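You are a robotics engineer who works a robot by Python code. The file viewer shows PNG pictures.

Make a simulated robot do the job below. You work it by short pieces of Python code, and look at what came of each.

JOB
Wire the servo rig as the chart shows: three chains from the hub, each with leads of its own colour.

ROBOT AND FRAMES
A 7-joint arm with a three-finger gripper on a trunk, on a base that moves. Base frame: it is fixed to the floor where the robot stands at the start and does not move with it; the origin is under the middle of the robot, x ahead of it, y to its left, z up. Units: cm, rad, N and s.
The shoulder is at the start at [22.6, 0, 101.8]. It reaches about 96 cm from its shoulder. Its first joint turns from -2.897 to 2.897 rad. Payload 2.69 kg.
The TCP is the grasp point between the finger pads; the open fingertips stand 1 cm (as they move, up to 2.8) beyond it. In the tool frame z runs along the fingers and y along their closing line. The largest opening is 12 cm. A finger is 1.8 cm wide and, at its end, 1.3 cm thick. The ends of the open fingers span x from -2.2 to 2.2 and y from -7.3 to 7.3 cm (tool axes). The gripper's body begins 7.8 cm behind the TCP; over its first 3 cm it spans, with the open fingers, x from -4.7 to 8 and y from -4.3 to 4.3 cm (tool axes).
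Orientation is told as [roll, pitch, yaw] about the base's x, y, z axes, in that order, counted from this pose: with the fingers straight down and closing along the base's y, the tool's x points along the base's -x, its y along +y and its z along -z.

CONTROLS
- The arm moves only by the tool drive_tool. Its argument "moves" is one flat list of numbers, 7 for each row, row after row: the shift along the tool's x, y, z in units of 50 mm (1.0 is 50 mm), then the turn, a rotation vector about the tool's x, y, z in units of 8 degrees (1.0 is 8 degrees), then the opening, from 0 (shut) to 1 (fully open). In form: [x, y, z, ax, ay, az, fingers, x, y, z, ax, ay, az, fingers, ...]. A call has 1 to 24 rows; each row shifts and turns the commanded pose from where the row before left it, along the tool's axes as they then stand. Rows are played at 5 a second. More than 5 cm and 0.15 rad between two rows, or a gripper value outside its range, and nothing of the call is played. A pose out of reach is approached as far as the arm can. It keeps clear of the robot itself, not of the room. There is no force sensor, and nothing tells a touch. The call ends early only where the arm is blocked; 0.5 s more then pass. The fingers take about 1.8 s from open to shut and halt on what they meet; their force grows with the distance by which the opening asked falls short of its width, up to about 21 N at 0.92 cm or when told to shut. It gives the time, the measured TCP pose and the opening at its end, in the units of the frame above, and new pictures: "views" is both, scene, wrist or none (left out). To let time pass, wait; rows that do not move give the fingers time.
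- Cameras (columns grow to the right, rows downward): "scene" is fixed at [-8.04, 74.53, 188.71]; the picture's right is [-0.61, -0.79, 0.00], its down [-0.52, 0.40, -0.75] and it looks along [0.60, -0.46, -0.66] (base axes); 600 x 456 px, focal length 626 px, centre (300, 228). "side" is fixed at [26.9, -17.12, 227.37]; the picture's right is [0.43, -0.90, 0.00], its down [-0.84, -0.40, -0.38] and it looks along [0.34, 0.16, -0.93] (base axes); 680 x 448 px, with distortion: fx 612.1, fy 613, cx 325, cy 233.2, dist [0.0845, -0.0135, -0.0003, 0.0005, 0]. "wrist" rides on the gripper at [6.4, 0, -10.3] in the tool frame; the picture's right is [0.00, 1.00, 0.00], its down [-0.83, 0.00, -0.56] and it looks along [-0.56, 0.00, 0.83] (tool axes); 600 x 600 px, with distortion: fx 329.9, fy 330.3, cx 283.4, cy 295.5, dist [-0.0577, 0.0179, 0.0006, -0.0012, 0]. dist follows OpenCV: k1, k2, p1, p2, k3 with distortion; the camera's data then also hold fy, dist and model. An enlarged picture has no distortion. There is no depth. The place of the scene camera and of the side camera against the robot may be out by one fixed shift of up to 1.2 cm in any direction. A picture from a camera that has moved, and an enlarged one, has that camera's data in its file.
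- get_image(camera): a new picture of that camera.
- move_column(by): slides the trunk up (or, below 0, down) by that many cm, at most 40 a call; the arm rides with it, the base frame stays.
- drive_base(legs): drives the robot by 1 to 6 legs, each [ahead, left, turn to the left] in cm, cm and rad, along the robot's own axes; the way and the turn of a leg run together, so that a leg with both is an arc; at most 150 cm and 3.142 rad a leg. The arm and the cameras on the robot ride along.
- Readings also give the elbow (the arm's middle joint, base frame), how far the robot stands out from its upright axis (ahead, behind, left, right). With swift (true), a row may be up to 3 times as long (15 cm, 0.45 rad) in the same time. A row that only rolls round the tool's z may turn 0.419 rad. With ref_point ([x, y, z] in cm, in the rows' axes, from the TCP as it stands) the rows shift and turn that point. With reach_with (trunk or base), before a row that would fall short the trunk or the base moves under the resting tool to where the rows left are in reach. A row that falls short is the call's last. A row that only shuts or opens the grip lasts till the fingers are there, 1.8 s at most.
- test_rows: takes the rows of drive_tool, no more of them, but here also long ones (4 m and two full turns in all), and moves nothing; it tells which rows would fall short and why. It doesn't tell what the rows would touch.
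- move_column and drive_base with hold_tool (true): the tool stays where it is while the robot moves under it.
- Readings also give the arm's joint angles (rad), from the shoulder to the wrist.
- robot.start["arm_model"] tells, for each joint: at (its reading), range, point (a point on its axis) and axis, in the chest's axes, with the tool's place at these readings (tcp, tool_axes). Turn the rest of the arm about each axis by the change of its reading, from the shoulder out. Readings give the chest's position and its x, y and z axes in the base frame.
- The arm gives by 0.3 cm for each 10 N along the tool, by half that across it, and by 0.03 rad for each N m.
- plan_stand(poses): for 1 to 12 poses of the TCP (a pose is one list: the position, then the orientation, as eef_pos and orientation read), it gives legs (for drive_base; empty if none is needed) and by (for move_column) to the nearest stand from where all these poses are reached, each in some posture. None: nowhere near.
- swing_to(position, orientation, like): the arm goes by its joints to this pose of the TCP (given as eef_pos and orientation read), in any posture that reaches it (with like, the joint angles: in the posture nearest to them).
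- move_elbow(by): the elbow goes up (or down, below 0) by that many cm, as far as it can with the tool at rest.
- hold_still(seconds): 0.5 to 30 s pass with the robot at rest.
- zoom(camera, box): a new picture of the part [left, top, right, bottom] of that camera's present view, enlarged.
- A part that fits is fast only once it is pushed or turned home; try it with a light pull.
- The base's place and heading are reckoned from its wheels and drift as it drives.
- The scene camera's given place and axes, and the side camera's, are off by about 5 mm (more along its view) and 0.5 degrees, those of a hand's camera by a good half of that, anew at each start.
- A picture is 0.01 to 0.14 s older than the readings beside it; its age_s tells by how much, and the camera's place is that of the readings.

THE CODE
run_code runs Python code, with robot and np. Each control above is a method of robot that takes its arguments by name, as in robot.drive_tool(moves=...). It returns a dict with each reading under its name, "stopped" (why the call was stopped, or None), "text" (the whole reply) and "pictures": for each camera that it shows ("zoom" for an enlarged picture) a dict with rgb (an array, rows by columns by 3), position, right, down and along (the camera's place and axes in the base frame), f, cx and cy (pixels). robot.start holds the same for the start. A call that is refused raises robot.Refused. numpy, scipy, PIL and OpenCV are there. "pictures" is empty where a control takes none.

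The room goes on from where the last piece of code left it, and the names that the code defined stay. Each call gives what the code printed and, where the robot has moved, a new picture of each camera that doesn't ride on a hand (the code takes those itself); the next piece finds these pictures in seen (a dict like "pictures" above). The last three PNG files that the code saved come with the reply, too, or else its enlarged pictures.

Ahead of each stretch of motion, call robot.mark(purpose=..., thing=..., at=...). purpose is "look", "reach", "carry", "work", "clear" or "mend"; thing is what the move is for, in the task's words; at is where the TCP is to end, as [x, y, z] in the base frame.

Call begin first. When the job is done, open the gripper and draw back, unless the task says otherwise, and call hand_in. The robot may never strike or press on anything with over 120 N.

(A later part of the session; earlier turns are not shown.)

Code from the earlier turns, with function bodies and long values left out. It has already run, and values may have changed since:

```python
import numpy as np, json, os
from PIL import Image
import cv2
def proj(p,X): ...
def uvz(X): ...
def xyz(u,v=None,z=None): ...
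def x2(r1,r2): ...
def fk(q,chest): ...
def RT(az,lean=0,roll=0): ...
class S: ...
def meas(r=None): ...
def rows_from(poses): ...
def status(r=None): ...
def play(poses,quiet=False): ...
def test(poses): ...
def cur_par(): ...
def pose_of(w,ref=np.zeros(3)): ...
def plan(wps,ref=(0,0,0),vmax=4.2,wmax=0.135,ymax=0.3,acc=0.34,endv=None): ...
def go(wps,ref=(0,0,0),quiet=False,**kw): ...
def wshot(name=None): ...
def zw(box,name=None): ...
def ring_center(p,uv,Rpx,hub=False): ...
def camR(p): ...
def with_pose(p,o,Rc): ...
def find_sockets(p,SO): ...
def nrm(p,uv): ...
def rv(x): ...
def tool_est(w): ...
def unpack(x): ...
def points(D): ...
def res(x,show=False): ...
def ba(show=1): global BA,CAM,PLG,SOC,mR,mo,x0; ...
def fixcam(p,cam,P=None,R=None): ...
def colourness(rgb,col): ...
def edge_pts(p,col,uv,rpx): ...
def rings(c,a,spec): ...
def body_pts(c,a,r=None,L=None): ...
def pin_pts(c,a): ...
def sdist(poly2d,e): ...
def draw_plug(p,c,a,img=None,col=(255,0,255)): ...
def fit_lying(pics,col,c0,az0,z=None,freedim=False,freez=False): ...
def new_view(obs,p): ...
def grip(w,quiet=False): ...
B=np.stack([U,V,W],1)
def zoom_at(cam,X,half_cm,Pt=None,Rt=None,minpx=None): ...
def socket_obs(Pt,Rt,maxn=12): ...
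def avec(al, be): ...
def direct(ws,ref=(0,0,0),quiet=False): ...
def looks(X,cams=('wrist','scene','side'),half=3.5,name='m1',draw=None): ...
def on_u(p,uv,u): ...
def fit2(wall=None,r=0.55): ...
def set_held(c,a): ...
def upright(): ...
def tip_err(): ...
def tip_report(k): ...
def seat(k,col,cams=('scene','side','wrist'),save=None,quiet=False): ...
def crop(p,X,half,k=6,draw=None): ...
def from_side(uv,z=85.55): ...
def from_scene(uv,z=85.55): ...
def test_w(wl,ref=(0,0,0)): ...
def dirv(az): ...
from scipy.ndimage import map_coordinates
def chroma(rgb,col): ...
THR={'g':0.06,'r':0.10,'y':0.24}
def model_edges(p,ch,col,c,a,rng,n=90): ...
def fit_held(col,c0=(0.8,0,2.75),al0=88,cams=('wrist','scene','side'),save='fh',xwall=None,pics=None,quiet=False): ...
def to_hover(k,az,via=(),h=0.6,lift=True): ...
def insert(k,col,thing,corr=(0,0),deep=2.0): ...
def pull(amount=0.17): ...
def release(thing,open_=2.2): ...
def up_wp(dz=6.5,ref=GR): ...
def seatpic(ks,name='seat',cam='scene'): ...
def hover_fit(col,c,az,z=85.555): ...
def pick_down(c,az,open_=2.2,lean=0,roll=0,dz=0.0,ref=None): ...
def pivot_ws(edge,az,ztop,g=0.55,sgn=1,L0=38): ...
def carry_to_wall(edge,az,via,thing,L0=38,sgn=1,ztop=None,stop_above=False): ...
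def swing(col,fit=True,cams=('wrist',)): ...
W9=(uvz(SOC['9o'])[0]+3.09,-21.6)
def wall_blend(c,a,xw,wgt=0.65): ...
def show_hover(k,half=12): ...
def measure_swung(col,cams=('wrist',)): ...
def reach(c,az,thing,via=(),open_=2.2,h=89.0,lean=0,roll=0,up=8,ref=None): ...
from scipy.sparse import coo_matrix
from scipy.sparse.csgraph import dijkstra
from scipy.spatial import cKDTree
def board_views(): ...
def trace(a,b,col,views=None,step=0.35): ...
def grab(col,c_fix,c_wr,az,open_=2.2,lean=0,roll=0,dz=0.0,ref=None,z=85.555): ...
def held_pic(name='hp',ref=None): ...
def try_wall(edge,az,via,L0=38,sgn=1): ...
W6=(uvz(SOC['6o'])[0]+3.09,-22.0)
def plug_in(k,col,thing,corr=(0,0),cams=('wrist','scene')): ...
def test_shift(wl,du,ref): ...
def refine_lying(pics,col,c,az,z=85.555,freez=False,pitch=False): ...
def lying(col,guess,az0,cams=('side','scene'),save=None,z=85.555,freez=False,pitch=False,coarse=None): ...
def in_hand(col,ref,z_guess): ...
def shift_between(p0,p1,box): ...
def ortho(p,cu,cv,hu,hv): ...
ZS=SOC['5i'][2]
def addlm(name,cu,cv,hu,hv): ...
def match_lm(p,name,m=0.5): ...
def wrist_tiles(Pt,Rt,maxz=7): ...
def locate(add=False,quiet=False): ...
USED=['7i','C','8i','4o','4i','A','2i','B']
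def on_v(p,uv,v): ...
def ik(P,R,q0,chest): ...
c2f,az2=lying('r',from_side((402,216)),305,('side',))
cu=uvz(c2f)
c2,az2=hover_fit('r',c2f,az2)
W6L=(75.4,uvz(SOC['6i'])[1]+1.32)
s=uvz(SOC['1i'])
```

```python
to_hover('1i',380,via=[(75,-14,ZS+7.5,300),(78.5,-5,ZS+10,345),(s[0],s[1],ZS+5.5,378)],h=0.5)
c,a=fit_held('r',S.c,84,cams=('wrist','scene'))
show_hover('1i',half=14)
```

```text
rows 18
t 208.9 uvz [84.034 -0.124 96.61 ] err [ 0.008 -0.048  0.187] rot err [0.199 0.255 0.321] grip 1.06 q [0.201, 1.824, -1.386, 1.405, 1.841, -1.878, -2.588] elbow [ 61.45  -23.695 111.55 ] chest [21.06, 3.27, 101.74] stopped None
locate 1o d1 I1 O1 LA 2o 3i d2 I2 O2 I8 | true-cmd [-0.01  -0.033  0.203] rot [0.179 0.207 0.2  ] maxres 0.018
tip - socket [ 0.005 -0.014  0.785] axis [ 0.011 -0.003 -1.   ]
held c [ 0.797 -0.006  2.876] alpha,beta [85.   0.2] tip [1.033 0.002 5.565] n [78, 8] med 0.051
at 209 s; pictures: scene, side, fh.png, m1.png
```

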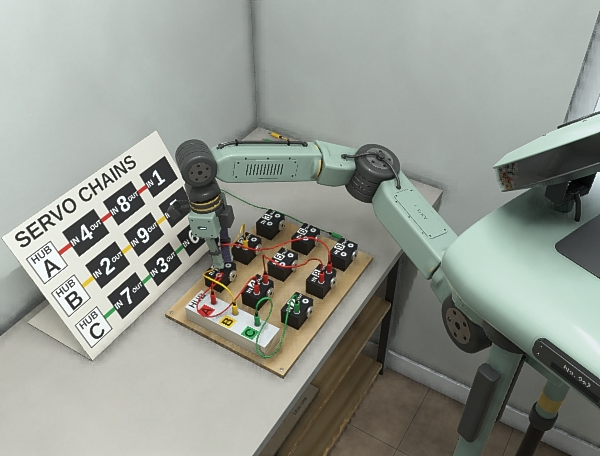

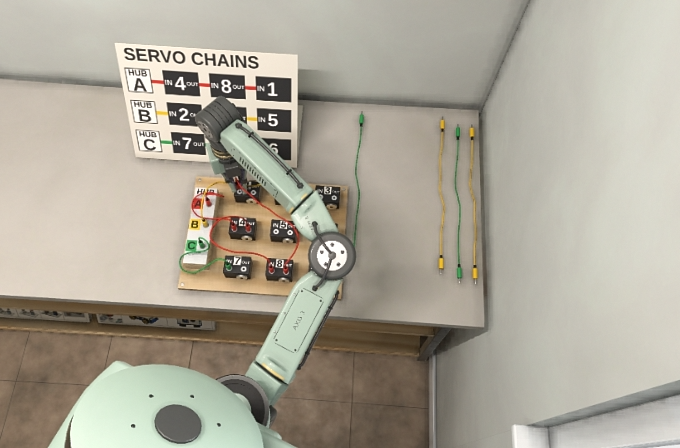

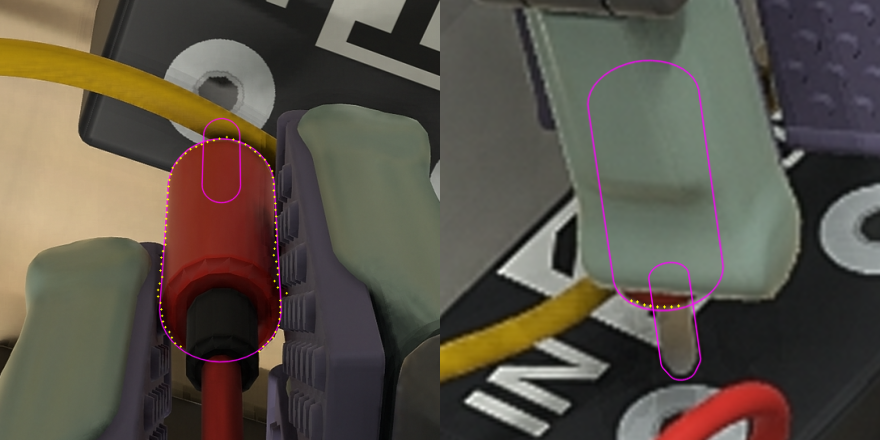

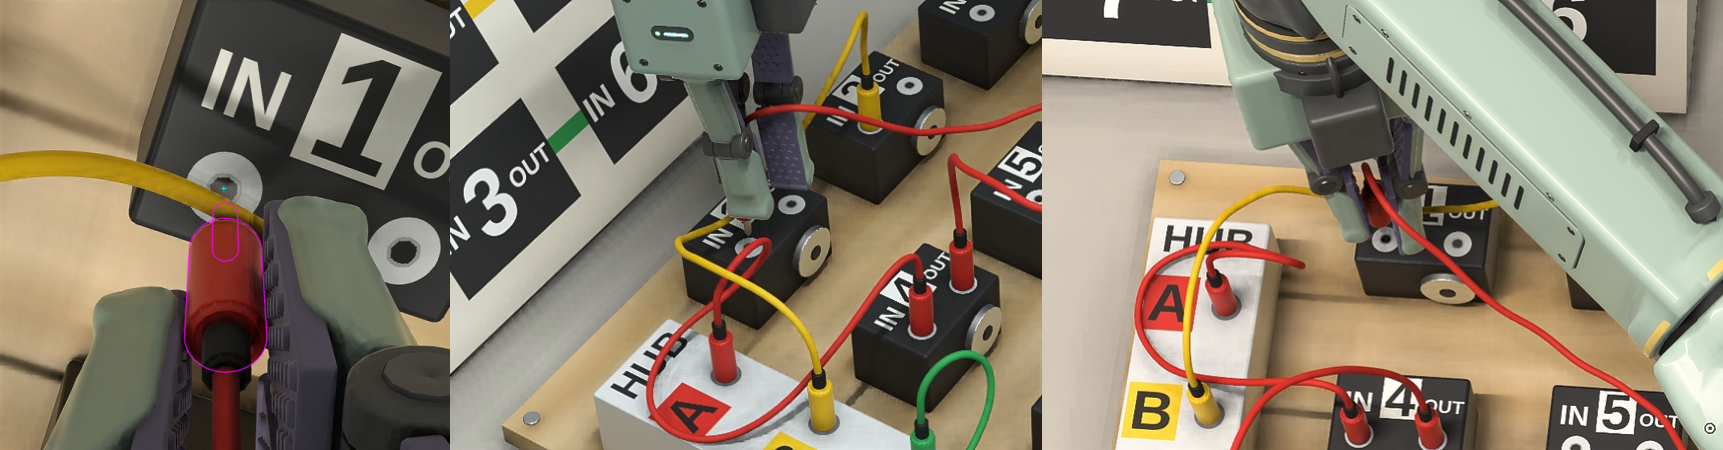

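```python
robot.mark(purpose='mend',thing='red lead, second plug: free the yellow lead from its pin',at=list(SOC['1i']+[0,0,16]))
w=S.par.copy();w[:3]=uvz(S.P+S.R@S.tip);w[2]=ZS+11.5
poses,_=plan([w],S.tip,vmax=3);tt=test(poses);print(tt)
if 'every row' in tt: go([w],S.tip,vmax=3)
locate()
LK=looks(xyz(80,-3,97),('wrist','scene','side'),half=15)
```

```text
every row is in reach
rows 6
t 210.6 uvz [ 83.988  -0.16  107.25 ] err [-0.038 -0.084 -0.093] rot err [0.211 0.254 0.435] grip 1.06 q [0.129, 1.993, -1.34, 1.187, 1.937, -2.019, -2.67] elbow [ 60.193 -20.586 116.94 ] chest [21.09, 3.28, 101.68] stopped None
locate 1i 1o d1 I1 O1 LA 2o d2 I2 O2 LC 3i 3o d3 I3 O3 | true-cmd [-0.025 -0.092  0.115] rot [0.191 0.098 0.26 ] maxres 0.01
at 211 s; pictures: scene, side, m1.png
```

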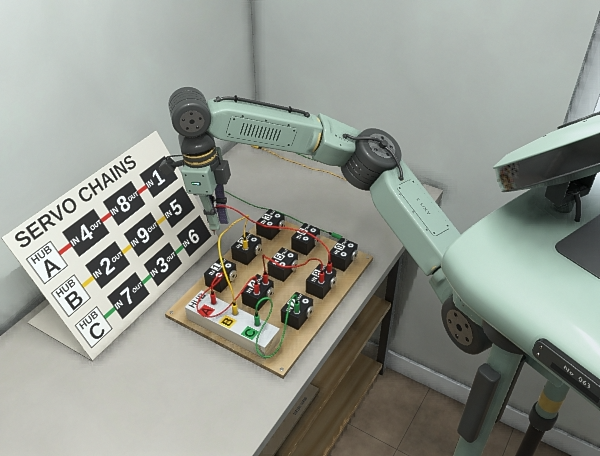

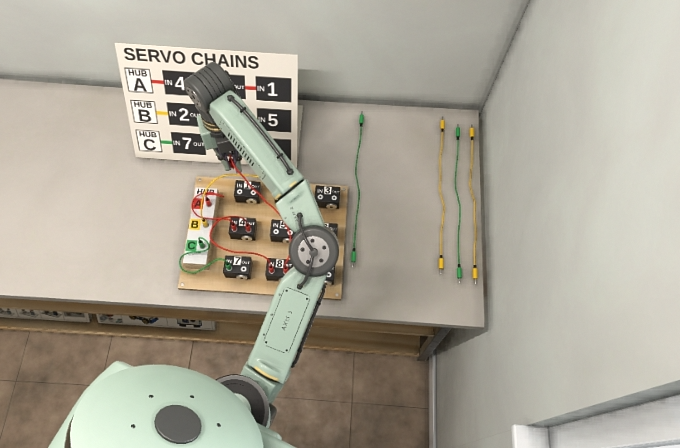

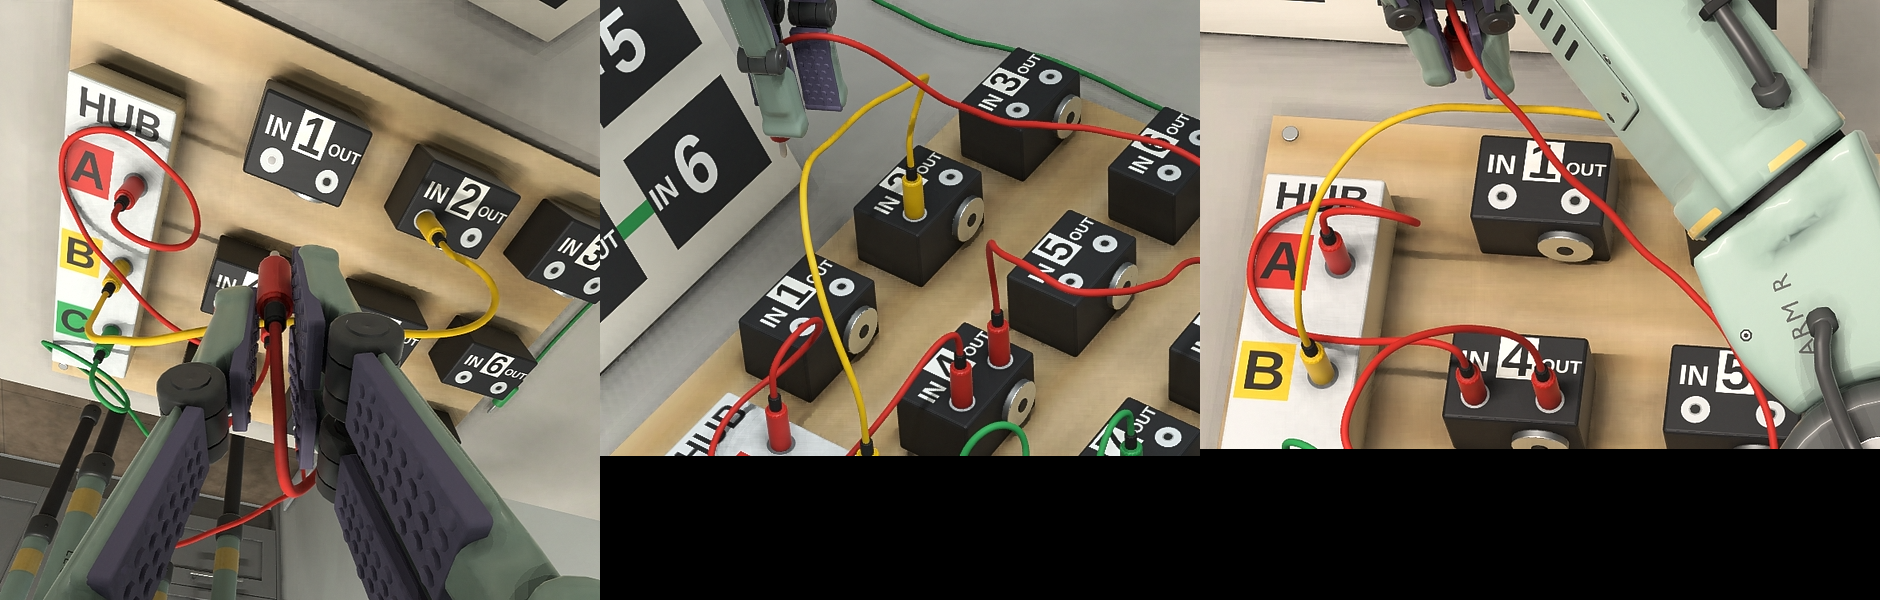

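```python
def ymask(p,col):
    if col!='y': return chroma(p['rgb'],col)>THR[col]
    h=cv2.cvtColor(cv2.GaussianBlur(p['rgb'],(0,0),0.6),cv2.COLOR_RGB2HSV).astype(int)
    return (h[...,0]>19)&(h[...,0]<32)&(h[...,1]>140)
def trace(a,b,col,views=None,step=0.35,tol=0.8):
    views=views or S.bv
    A=uvz(SOC[a])+[0,0,3.5] if isinstance(a,str) else np.array(a);Bq=uvz(SOC[b])+[0,0,3.5] if isinstance(b,str) else np.array(b);m=(A+Bq)/2
    g=np.mgrid[m[0]-16:m[0]+16:step,m[1]-16:m[1]+16:step,85:110:step].reshape(3,-1).T
    X=g@B.T;ds=[]
    for p in views:
        dt=cv2.distanceTransform((~ymask(p,col)).astype(np.uint8),cv2.DIST_L2,3)
        z=(X-p['position'])@p['along'];uv=proj(p,X);d=map_coordinates(dt,[uv[:,1],uv[:,0]],order=1,cval=999)*z/p['f'];d[z<1]=99;ds.append(d**2)
    ds=np.sort(ds,0);d2=ds[0]+ds[1]+(0.1*np.minimum(ds[2],0.2) if len(ds)>2 else 0)
    k=d2<tol**2;g=g[k];d2=d2[k];T=cKDTree(g);pr=T.query_pairs(step*1.8,output_type='ndarray')
    w=np.linalg.norm(g[pr[:,0]]-g[pr[:,1]],axis=1)*(1+150*(d2[pr[:,0]]+d2[pr[:,1]]))
    G=coo_matrix((w,(pr[:,0],pr[:,1])),shape=(len(g),)*2);i,j=T.query(A)[1],T.query(Bq)[1]
    D,pre=dijkstra(G,False,i,return_predecessors=True)
    if not np.isfinite(D[j]): print(a,b,'no trace');return None
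    path=[j]
    while path[-1]!=i: path.append(pre[path[-1]])
    q=g[path[::-1]];q=np.stack([np.convolve(np.pad(q[:,k],2,'edge'),np.ones(5)/5,'valid') for k in range(3)],1)
    L=np.r_[0,np.cumsum(np.linalg.norm(np.diff(q,axis=0),axis=1))];t=np.linspace(0,L[-1],15)
    print(a,b,'len',round(L[-1],1),' '.join('(%.1f,%.1f,%.1f)'%tuple(np.interp(x,L,q[:,k]) for k in range(3)) for x in t));return q
vs=[fixcam(zoom_at(cam,xyz(80,-2,97),h,S.Pt,S.Rt),cam,S.Pt,S.Rt) for cam,h in (('wrist',16),('scene',18),('side',20))]
q=trace('B','2i','y',vs)
Image.fromarray(vs[0]['rgb']).save('a.png')
```

```text
B 2i len 34.6 (75.0,7.0,94.0) (75.3,7.0,96.4) (76.1,6.8,98.7) (77.4,6.2,100.6) (79.0,5.2,102.3) (80.4,3.7,103.6) (81.6,1.6,103.8) (82.4,-0.6,103.2) (83.0,-2.8,102.2) (83.0,-5.3,102.1) (83.0,-7.6,101.5) (83.3,-9.8,100.3) (84.3,-11.2,98.6) (84.8,-10.8,96.3) (84.4,-10.1,94.0)
at 211 s; pictures: a.png
```

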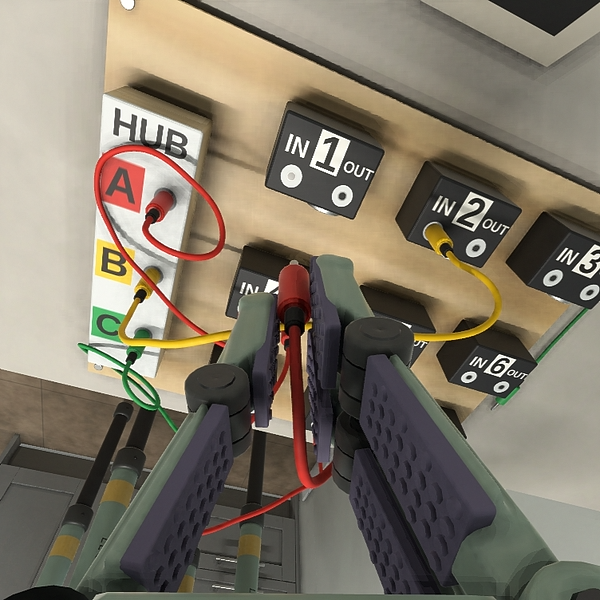

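```python
robot.mark(purpose='carry',thing='red lead, second plug to servo 1 IN',at=list(SOC['1i']+[0,0,6]))
lean,roll=upright()
via=[(78.3,-1.2,100.3,378),(79.8,-0.8,95,378),(83.5,-0.1,91.8,380)]
print(test_w([list(v)+[lean,roll,0] for v in via],S.tip))
to_hover('1i',380,via=via,lift=False,h=0.4)
c,a=fit_held('r',S.c,85,cams=('wrist',))
show_hover('1i',half=14)
```

```text
('every row is in reach', [0, 1, 2])
rows 7
t 212.6 uvz [84.176 -0.147 96.35 ] err [ 0.098 -0.049  0.023] rot err [0.192 0.332 0.071] grip 1.06 q [0.202, 1.841, -1.415, 1.398, 1.868, -1.857, -2.604] elbow [ 61.272 -23.851 111.81 ] chest [21.07, 3.28, 101.76] stopped None
locate d1 I1 O1 LA 2o 3i d2 I2 O2 I8 I6 | true-cmd [ 0.039 -0.009  0.088] rot [0.181 0.324 0.063] maxres 0.009
tip - socket [0.063 0.017 0.571] axis [ 0.004  0.002 -1.   ]
held c [ 0.823 -0.008  2.818] alpha,beta [85.7 -0. ] tip [ 1.026 -0.008  5.51 ] n [78] med 0.065
at 213 s; pictures: scene, side, fh.png, m1.png
```

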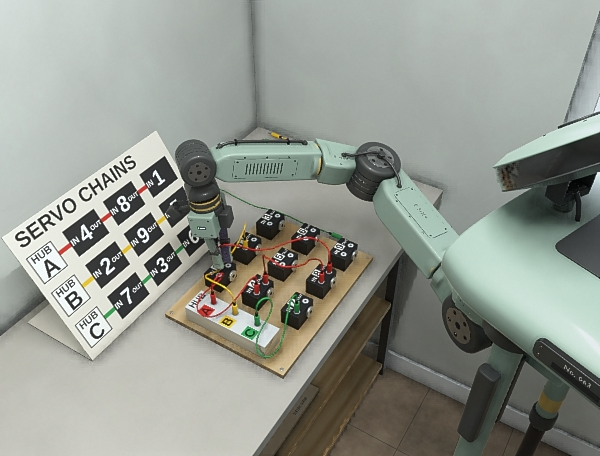

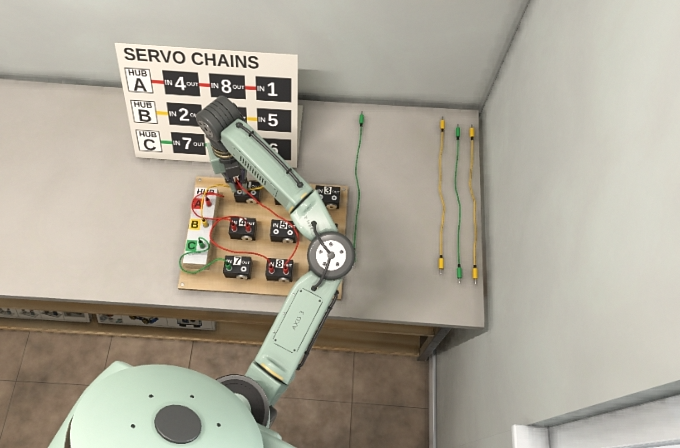

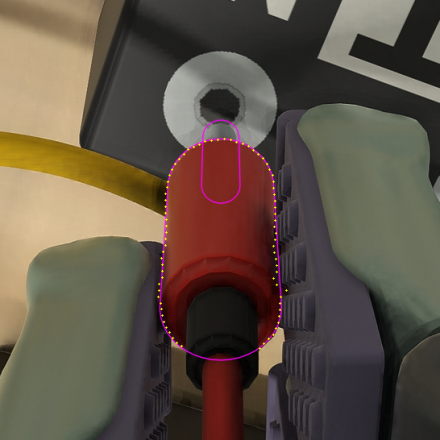

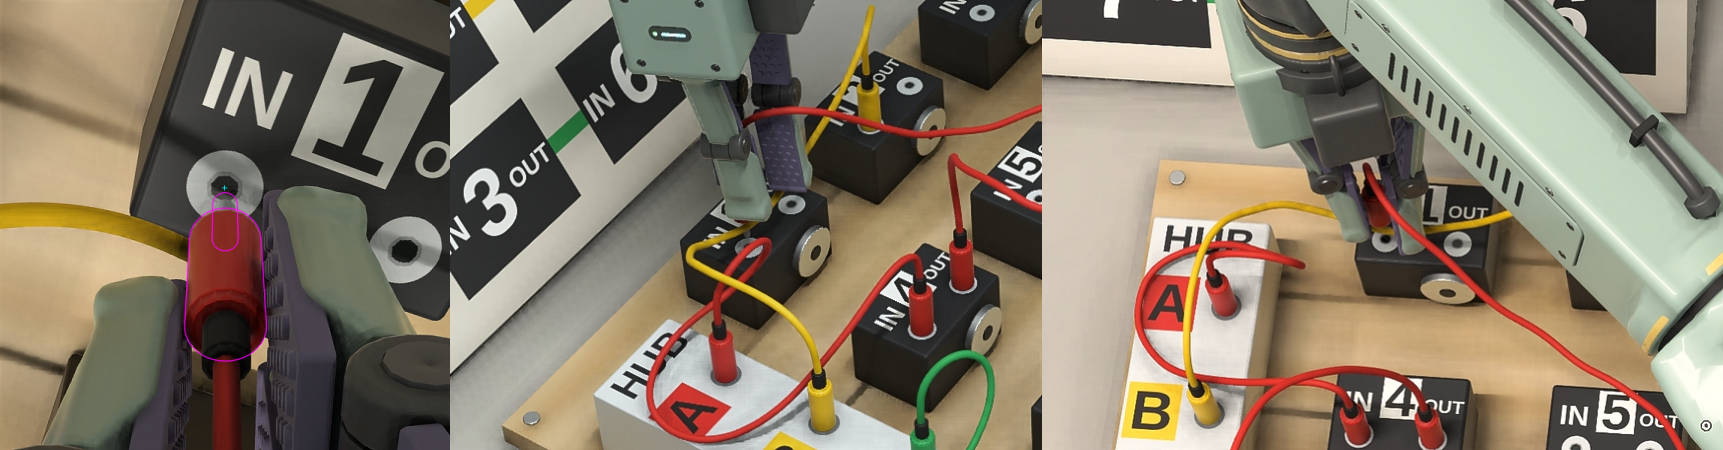

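```python
robot.mark(purpose='mend',thing='red lead, second plug: free the yellow lead from under its shoulder',at=list(SOC['1i']+[0,0,16]))
w=S.par.copy();w[:3]=uvz(S.P+S.R@S.tip);w[2]=ZS+10.8;w[0]+=0.3
poses,_=plan([w],S.tip,vmax=3);tt=test(poses);print(tt)
assert 'every row' in tt
go([w],S.tip,vmax=3)
locate()
vs=[fixcam(zoom_at(cam,xyz(80,-2,97),h,S.Pt,S.Rt),cam,S.Pt,S.Rt) for cam,h in (('wrist',16),('scene',18),('side',20))]
q=trace('B','2i','y',vs)
if q is not None:
    qt=(q@B.T-S.Pt)@S.Rt;print('in tool',qt[np.argsort(np.abs(qt[:,1]))[0]],qt[np.argsort(np.abs(qt[:,1]-1.2))[0]],'plug centre',S.c)
LK=looks(S.Pt+S.Rt@S.c,('wrist','scene','side'),half=7)
```

```text
every row is in reach
rows 6
t 214.1 uvz [ 84.273  -0.088 106.83 ] err [-0.104  0.01   0.183] rot err [ 0.237  0.332 -0.043] grip 1.06 q [0.126, 1.984, -1.347, 1.178, 1.936, -2.014, -2.683] elbow [ 60.492 -20.615 116.49 ] chest [21.07, 3.17, 101.55] stopped None
locate 1i 1o d1 I1 O1 LA 2o d2 I2 O2 3i 3o d3 I3 O3 | true-cmd [-0.038 -0.059  0.122] rot [ 0.269  0.116 -0.052] maxres 0.01
B 2i len 34.6 (75.0,7.0,94.0) (75.4,7.3,96.4) (76.8,7.4,98.4) (78.5,7.3,100.1) (80.6,6.5,101.2) (82.3,4.9,101.8) (83.6,2.8,101.6) (83.7,0.5,101.0) (83.9,-1.9,100.6) (83.8,-4.4,100.4) (83.4,-6.8,100.4) (83.5,-9.2,99.9) (84.3,-10.9,98.6) (84.8,-10.7,96.3) (84.4,-10.1,94.0)
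in tool [ 0.019 -0.08   5.982] [-0.304  1.283  6.23 ] plug centre [ 0.8   -0.007  2.877]
at 214 s; pictures: scene, side, m1.png
```

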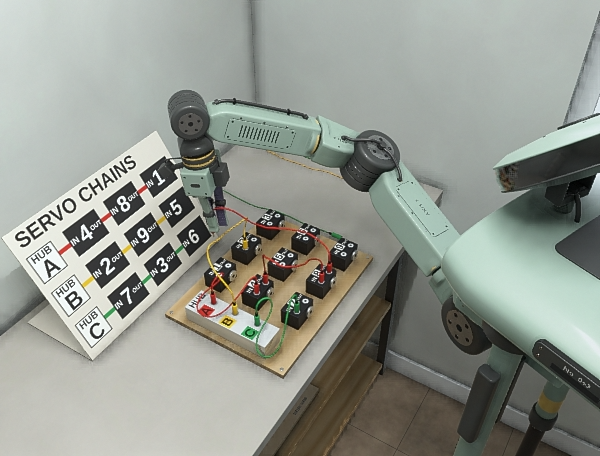

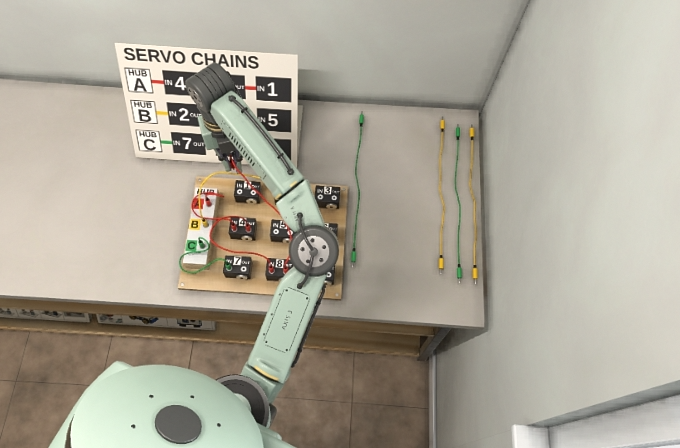

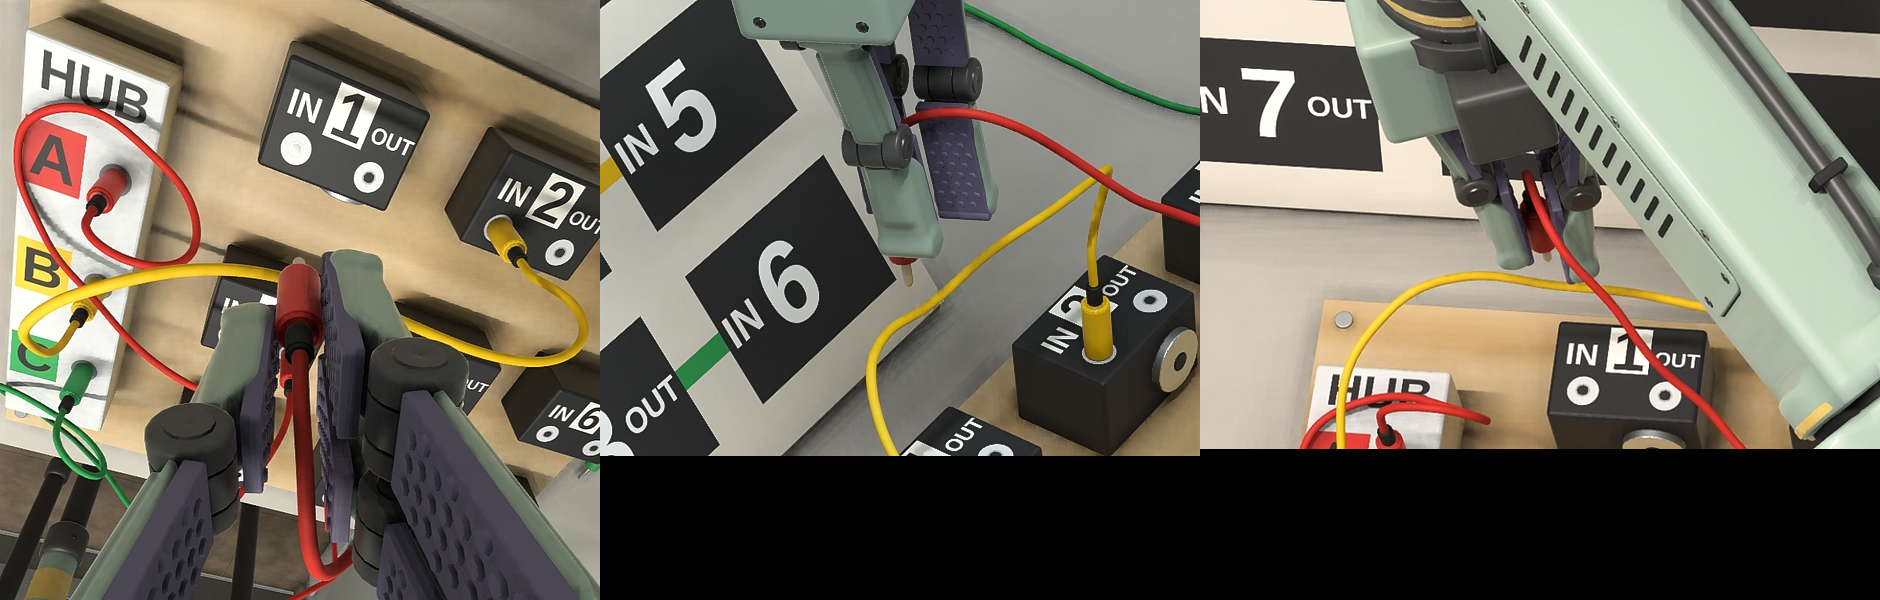

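```python
robot.mark(purpose='carry',thing='red lead, second plug to servo 1 IN',at=list(SOC['1i']+[0,0,6]))
via=[(86.0,0.4,100.2,380),(85.8,0.35,97,380),(85.0,0.2,93.5,380)]
lean,roll=upright();print(test_w([list(v)+[lean,roll,0] for v in via],S.tip))
to_hover('1i',380,via=via,lift=False,h=0.4)
c,a=fit_held('r',S.c,85,cams=('wrist',))
show_hover('1i',half=8)
```

```text
('every row is in reach', [0, 1, 2])
rows 5
t 215.5 uvz [84.344 -0.211 96.18 ] err [ 0.269 -0.125 -0.147] rot err [-0.068  0.345  0.345] grip 1.06 q [0.201, 1.841, -1.419, 1.393, 1.861, -1.859, -2.608] elbow [ 61.185 -24.161 111.87 ] chest [21.29, 3.24, 101.82] stopped None
locate d1 I1 O1 LA 2o 3i d2 I2 O2 I8 I6 | true-cmd [ 0.206 -0.161  0.026] rot [-0.109  0.268  0.063] maxres 0.009
tip - socket [ 0.235 -0.163  0.509] axis [ 0.005 -0.005 -1.   ]
held c [ 0.808 -0.005  2.854] alpha,beta [85.5 -0. ] tip [ 1.02  -0.005  5.546] n [78] med 0.04
at 216 s; pictures: scene, side, fh.png, m1.png
```

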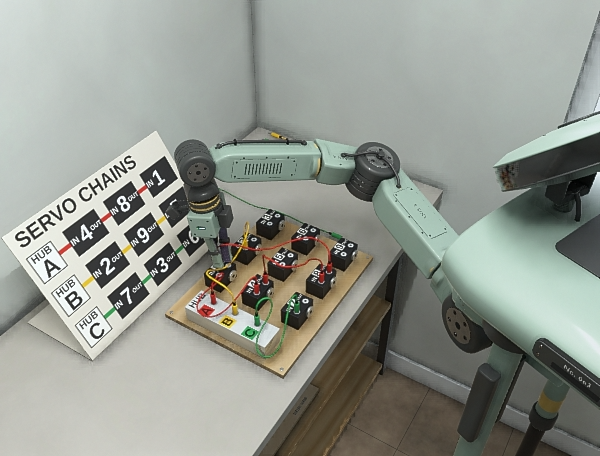

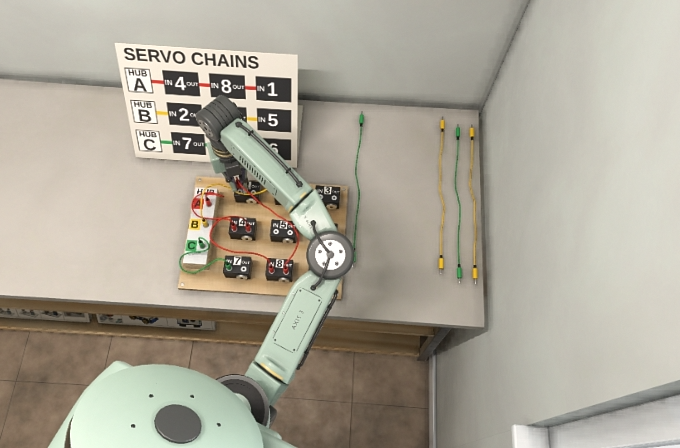

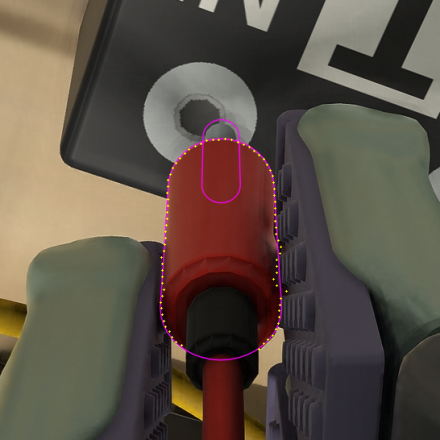

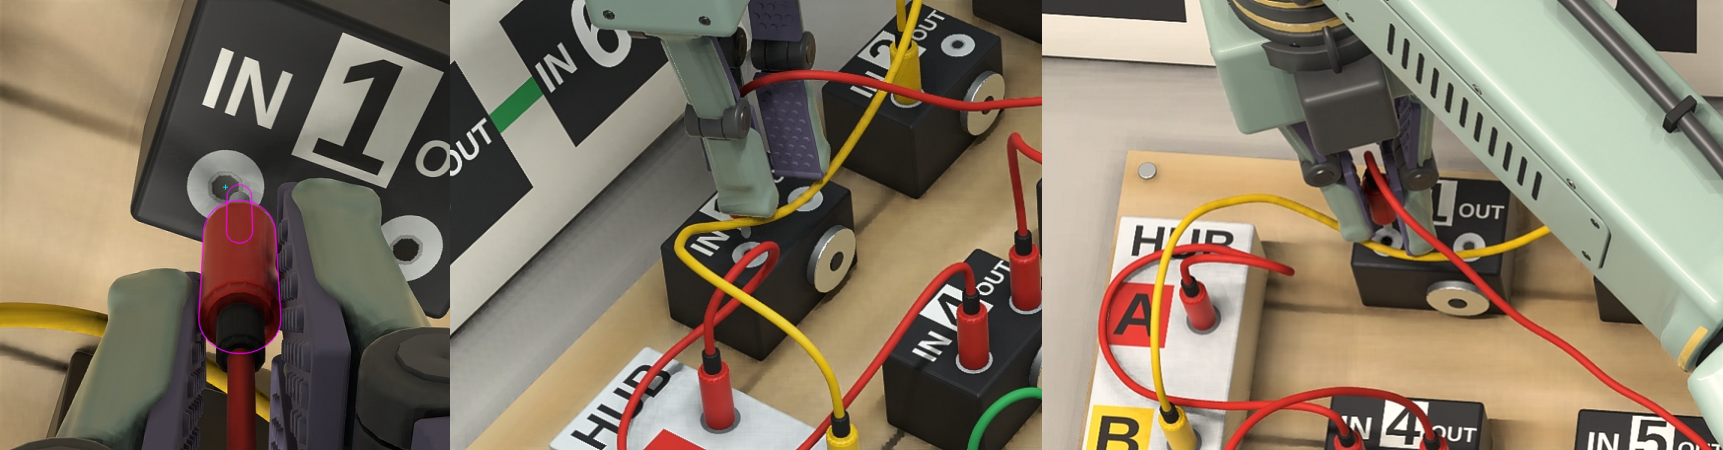

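```python
def trim(k,h=0.25):
    lean,roll=upright();e=tip_err();s=uvz(SOC[k])-e*[0.6,0.6,1]
    direct([[s[0],s[1],s[2]+h,S.par[3],lean,roll,0]],S.tip,quiet=True);locate();tip_report(k)
def plug_in(k,col,thing,corr=(0,0),cams=('wrist','scene'),full=False):
    lean,roll=upright();e=tip_err();n=np.linalg.norm(e[:2])
    ec=e.copy()
    if not full: ec[:2]*=1 if n<0.06 else (0.06+0.55*(n-0.06))/n
    s=uvz(SOC[k])-ec;s[:2]+=corr;az=S.par[3];deep=2.0
    h0=(S.Pt+S.Rt@S.tip-SOC[k])[2]
    S.ins=dict(s=s,az=az,lean=lean,roll=roll,k=k,e=e,h=-deep)
    robot.mark(purpose='work',thing=thing,at=list(SOC[k]+[0,0,4.0]))
    hs=[h for h in (0.7,0.25,-0.2,-0.8,-1.45) if h<h0-0.1]+[-deep]
    direct([[s[0],s[1],s[2]+h,az,lean,roll,0] for h in hs],S.tip,quiet=True)
    locate();tip_report(k)
    S.ins['lag']=lag=(S.Pt+S.Rt@S.tip-S.P-S.R@S.tip)[2]-e[2]
    c,a=fit_held(col,S.c,np.degrees(np.arctan2(S.a[2],S.a[0])),cams=cams)
    sh=uvz(S.Pt+S.Rt@(c+a*1.3)-SOC[k]);print('lag',round(lag,2),'shoulder over socket',sh)
    if lag>0.3 and sh[2]<0.3 and np.abs(sh[:2]).max()<0.25: return pull()<0.08
    print('NOT SURE');return False
set_held((S.c+c)/2,S.a+a)
trim('1i')
d=uvz(S.Pt+S.Rt@S.tip-SOC['1i'])
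if np.linalg.norm(d[:2])<0.15:
    print(plug_in('1i','r','red lead: plug into servo 1 IN',cams=('wrist',),full=True));USED.append('1i')
```

```text
locate d1 I1 O1 LA 2o 3i d2 I2 O2 I8 6i d6 I6 | true-cmd [ 0.163 -0.048  0.102] rot [ 0.001 -0.014  0.062] maxres 0.008
tip - socket [0.021 0.049 0.323] axis [-0.005  0.    -1.   ]
locate I1 O1 LA 2o d2 I2 O2 7o O7 I8 | true-cmd [ 0.139 -0.07   0.598] rot [0.162 0.166 0.033] maxres 0.009
tip - socket [-0.013 -0.001 -1.502] axis [ 0.002  0.004 -1.   ]
held c [ 0.82  -0.007  2.822] alpha,beta [85.6 -0.1] tip [ 1.028 -0.011  5.514] n [78] med 0.056
lag 0.5 shoulder over socket [-0.017 -0.006 -0.061]
pull: hand rose -0.008 lag -0.18
True
at 218 s; pictures: scene, side, fh.png
```

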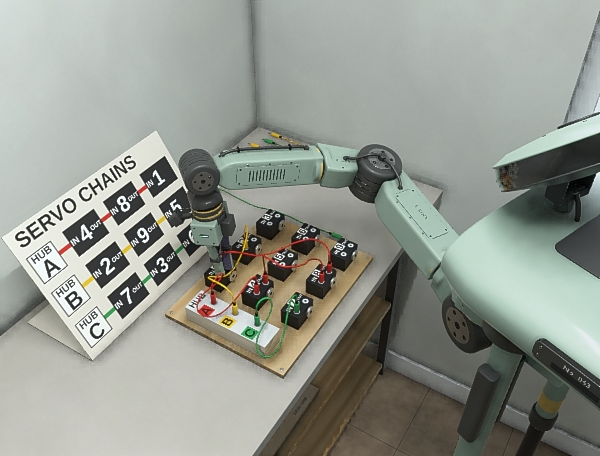

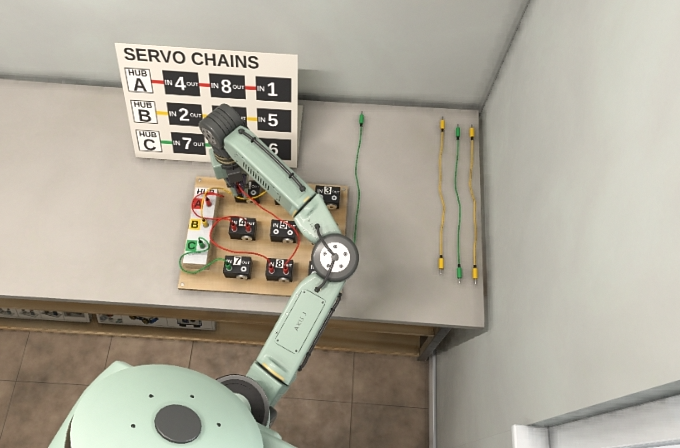

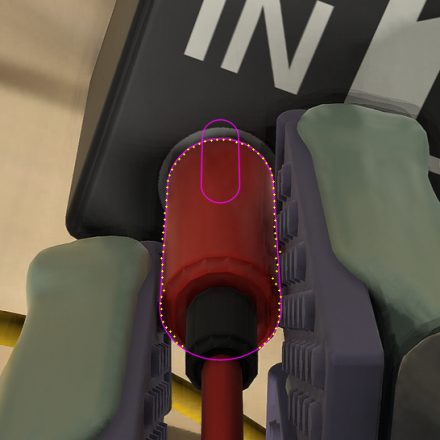

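```python
release('red lead in servo 1 IN')
c1f=PLG['Y2n'].copy()
reach(c1f,179.4,'yellow lead, first plug',via=[(79,-14,106,325,-8,0,2.0),(74,-35,102,240,0,0,2.0),(71,-48,94,190,0,0,2.0)],open_=2.0,up=10)
c1,az1=hover_fit('y',c1f,179.4)
seatpic(['1i','2i','B','8o'])
bv=board_views();trace('B','2i','y');trace('8o','1i','r')
Image.fromarray(np.concatenate([bv[0]['rgb'][:449],bv[1]['rgb'][:449]],1)).save('m1.png')
```

```text
rows 29
t 225.7 uvz [ 71.724 -50.312  90.99 ] err [-0.249  0.17  -0.18 ] rot err [-0.056 -0.344  0.398] grip 2.06 q [1.127, 1.904, -1.639, 1.365, 1.913, -1.569, -0.126] elbow [ 36.207 -41.785 113.32 ] chest [21.16, 3.1, 101.57] stopped None
locate  | true-cmd [ 0.    0.   -0.08] rot [0. 0. 0.] maxres None
plug [ 71.194 -50.635  85.555] az 179.7 pitch 0.0 n [84] med 0.009
wrist - fixed [ 0.3   -0.164  0.   ] 0.3
B 2i len 30.2 (75.0,7.0,94.0) (75.4,7.3,96.0) (76.8,7.5,97.5) (78.7,7.8,98.4) (80.8,7.8,98.9) (82.7,6.9,98.6) (83.9,5.3,98.1) (84.4,3.4,97.1) (84.0,1.5,96.3) (83.5,-0.6,96.4) (83.4,-2.7,96.6) (83.4,-4.9,96.6) (83.8,-6.9,96.1) (84.5,-8.8,95.4) (84.5,-10.1,94.0)
8o 1i len 33.7 (64.5,-13.2,94.0) (65.7,-14.4,95.6) (67.8,-15.5,95.7) (70.0,-16.0,95.0) (72.2,-15.7,94.2) (74.1,-14.4,93.5) (75.7,-12.8,92.6) (76.9,-10.8,92.3) (78.1,-8.7,92.7) (78.9,-6.7,93.6) (79.9,-4.9,94.8) (81.0,-3.2,96.1) (82.2,-1.4,97.1) (84.0,-0.4,96.2) (84.6,0.1,94.0)
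at 226 s; pictures: scene, side, hv.png, seat.png, m1.png
```

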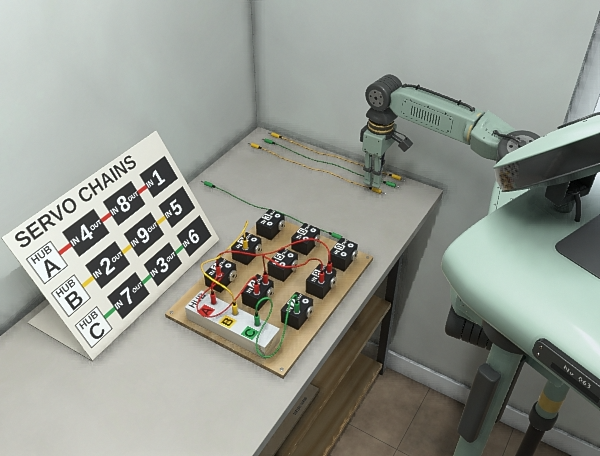

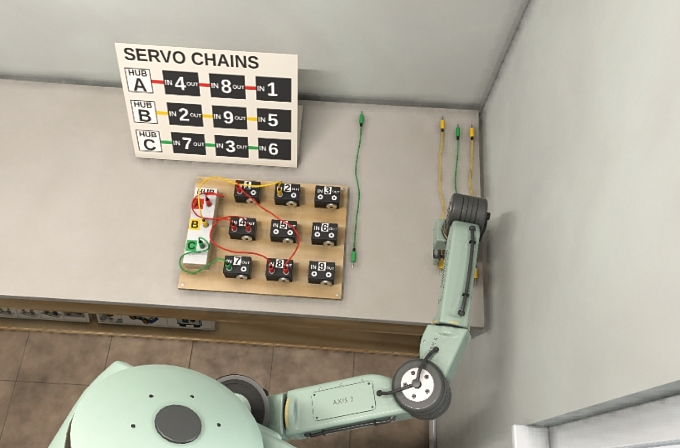

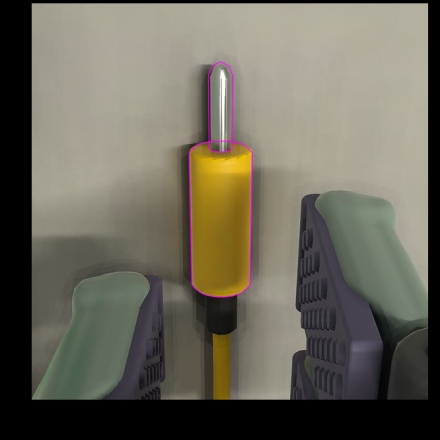

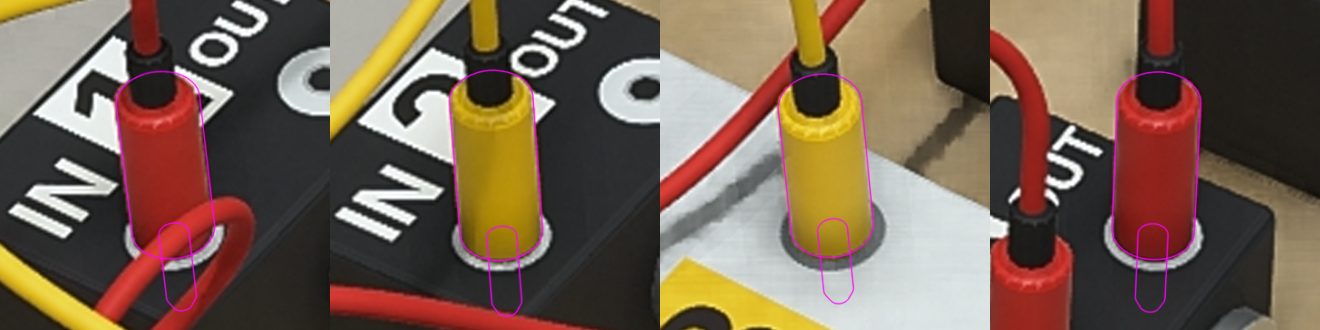

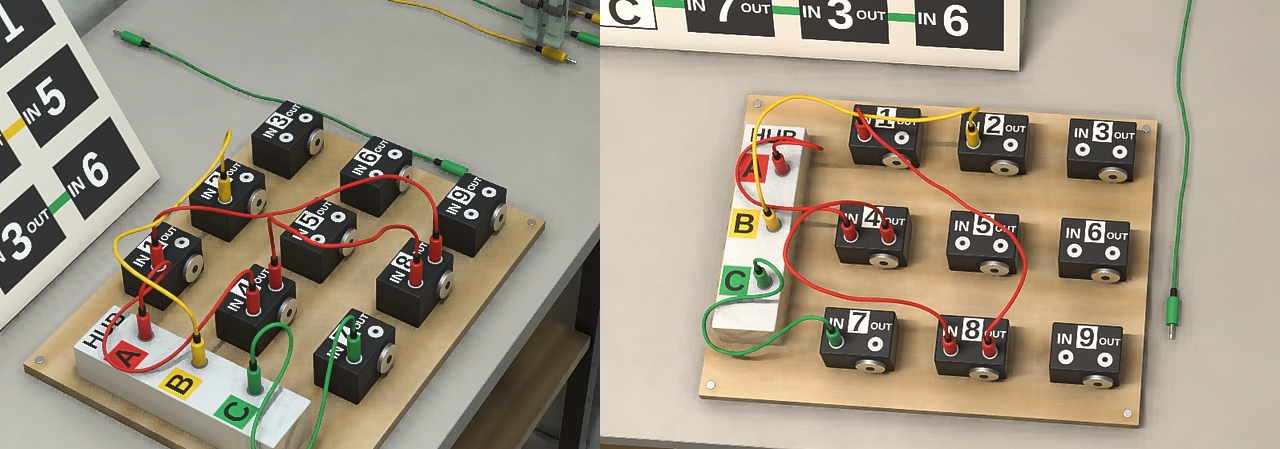

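```python
grab('y',c1f,c1,az1,open_=2.0)
via=[[71.5,-50,99,180,10,0,0],[74,-49,113,180,24,0,0],[75,-46,121,180,35,0,0],[73,-37,110,180,36,0,0],[70.8,-24,98,180,38,0,0]]
print(try_wall(W9,180,via))
```

```text
plug - grip point [ 0.074 -0.007 -0.39 ] az 179.2 ez -0.04
t 227.6 uvz [ 72.009 -50.604  87.6  ] err [-0.189 -0.029 -0.135] rot err [-0.057 -0.287  0.168] grip 1.1 q [1.119, 1.852, -1.663, 1.37, 1.868, -1.536, -0.119] elbow [ 36.933 -42.6   111.25 ] chest [21.16, 3.1, 101.57] stopped None
(21, 'every row is in reach')
at 228 s; pictures: scene, side, hv.png, hp.png
```

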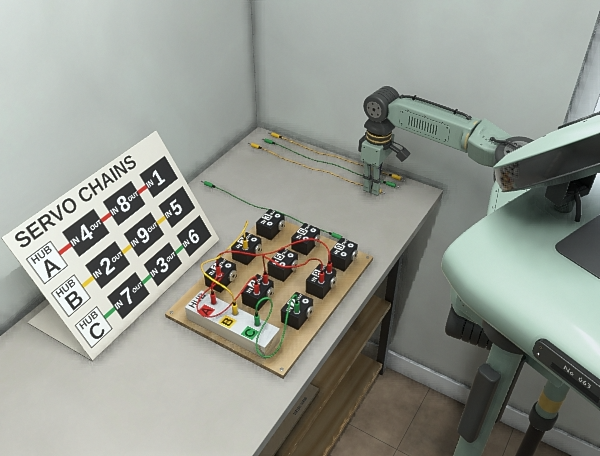

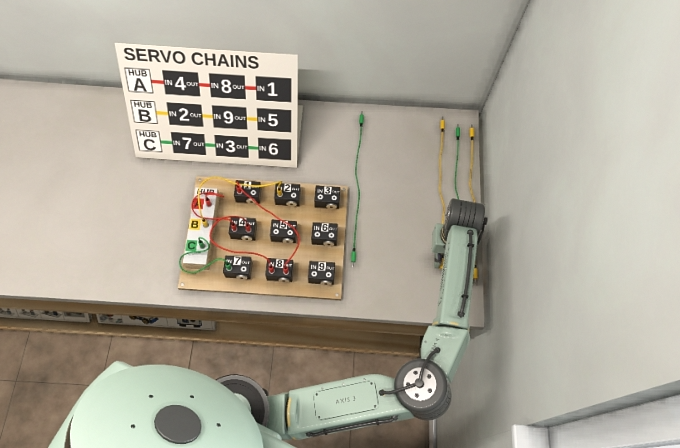

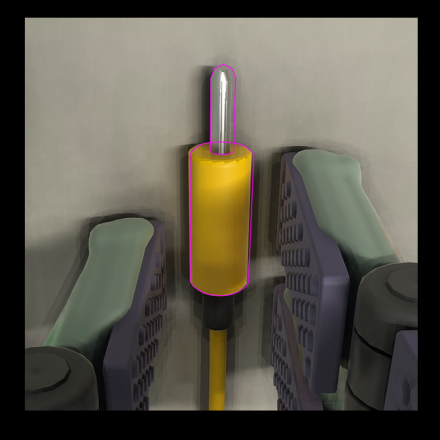

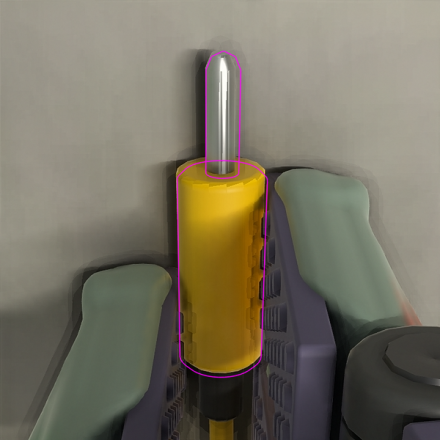

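```python
print(via)
print(W9,W6,W6L)
r=robot.get_image(camera='side')
from PIL import Image
Image.fromarray(r['pictures']['side']['rgb']).save('side.png')
r=robot.get_image(camera='scene')
Image.fromarray(r['pictures']['scene']['rgb']).save('scene.png')
r=robot.get_image(camera='wrist')
Image.fromarray(r['pictures']['wrist']['rgb']).save('wrist.png')
print(r['text'])
```

```text
[[71.5, -50, 99, 180, 10, 0, 0], [74, -49, 113, 180, 24, 0, 0], [75, -46, 121, 180, 35, 0, 0], [73, -37, 110, 180, 36, 0, 0], [70.8, -24, 98, 180, 38, 0, 0]]
(np.float64(67.59853210103329), -21.6) (np.float64(77.60854019690379), -22.0) (75.4, np.float64(-18.651410473288326))
taken
at 228 s; pictures: side.png, scene.png, wrist.png
```

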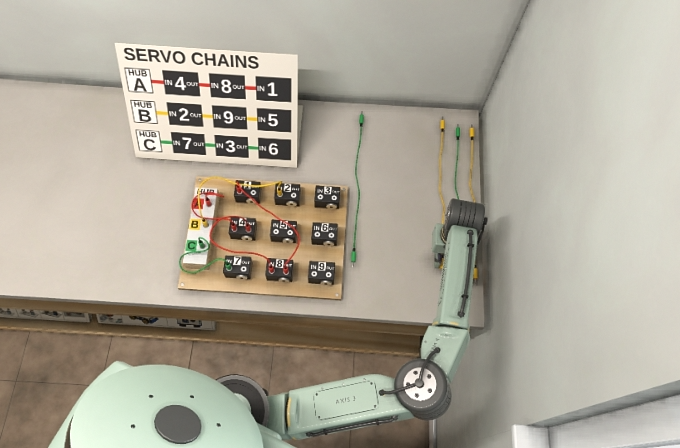

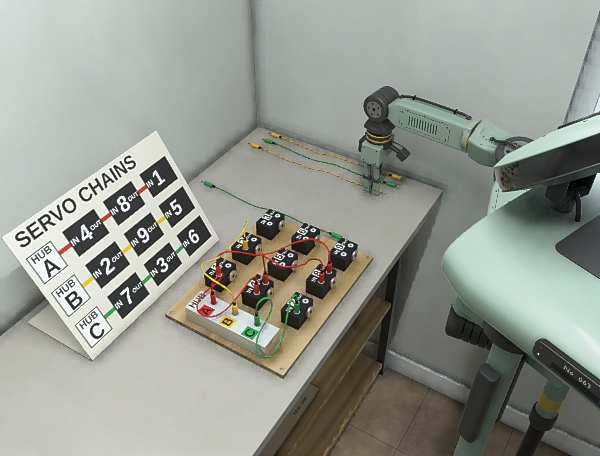

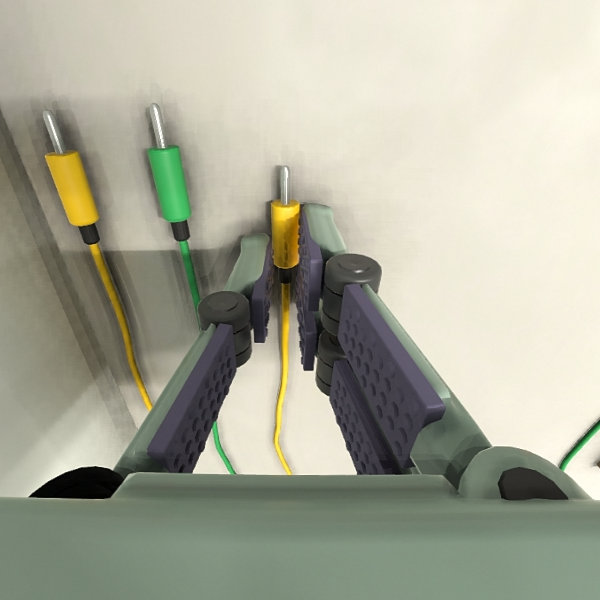

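```python
carry_to_wall(W9,180,via,'yellow lead, first plug to servo 2 OUT',stop_above=True)
o=looks(xyz(68,-21.6,91),half=6)
```

```text
rows 20
t 232.0 uvz [ 70.155 -21.484  96.3  ] err [ 0.213  0.116 -0.114] rot err [ 0.104 -0.16   0.425] grip 1.1 q [1.365, 1.723, -1.166, 2.44, 1.504, -1.232, 0.827] elbow [ 27.927 -43.698 108.63 ] chest [21.18, 3.09, 101.58] stopped None
locate 5i 5o 6o d2 d5 I5 O5 O6 d9 I9 O9 O8 | true-cmd [ 0.066  0.125 -0.016] rot [ 0.146 -0.293  0.416] maxres 0.015
at 232 s; pictures: scene, side, m1.png
```

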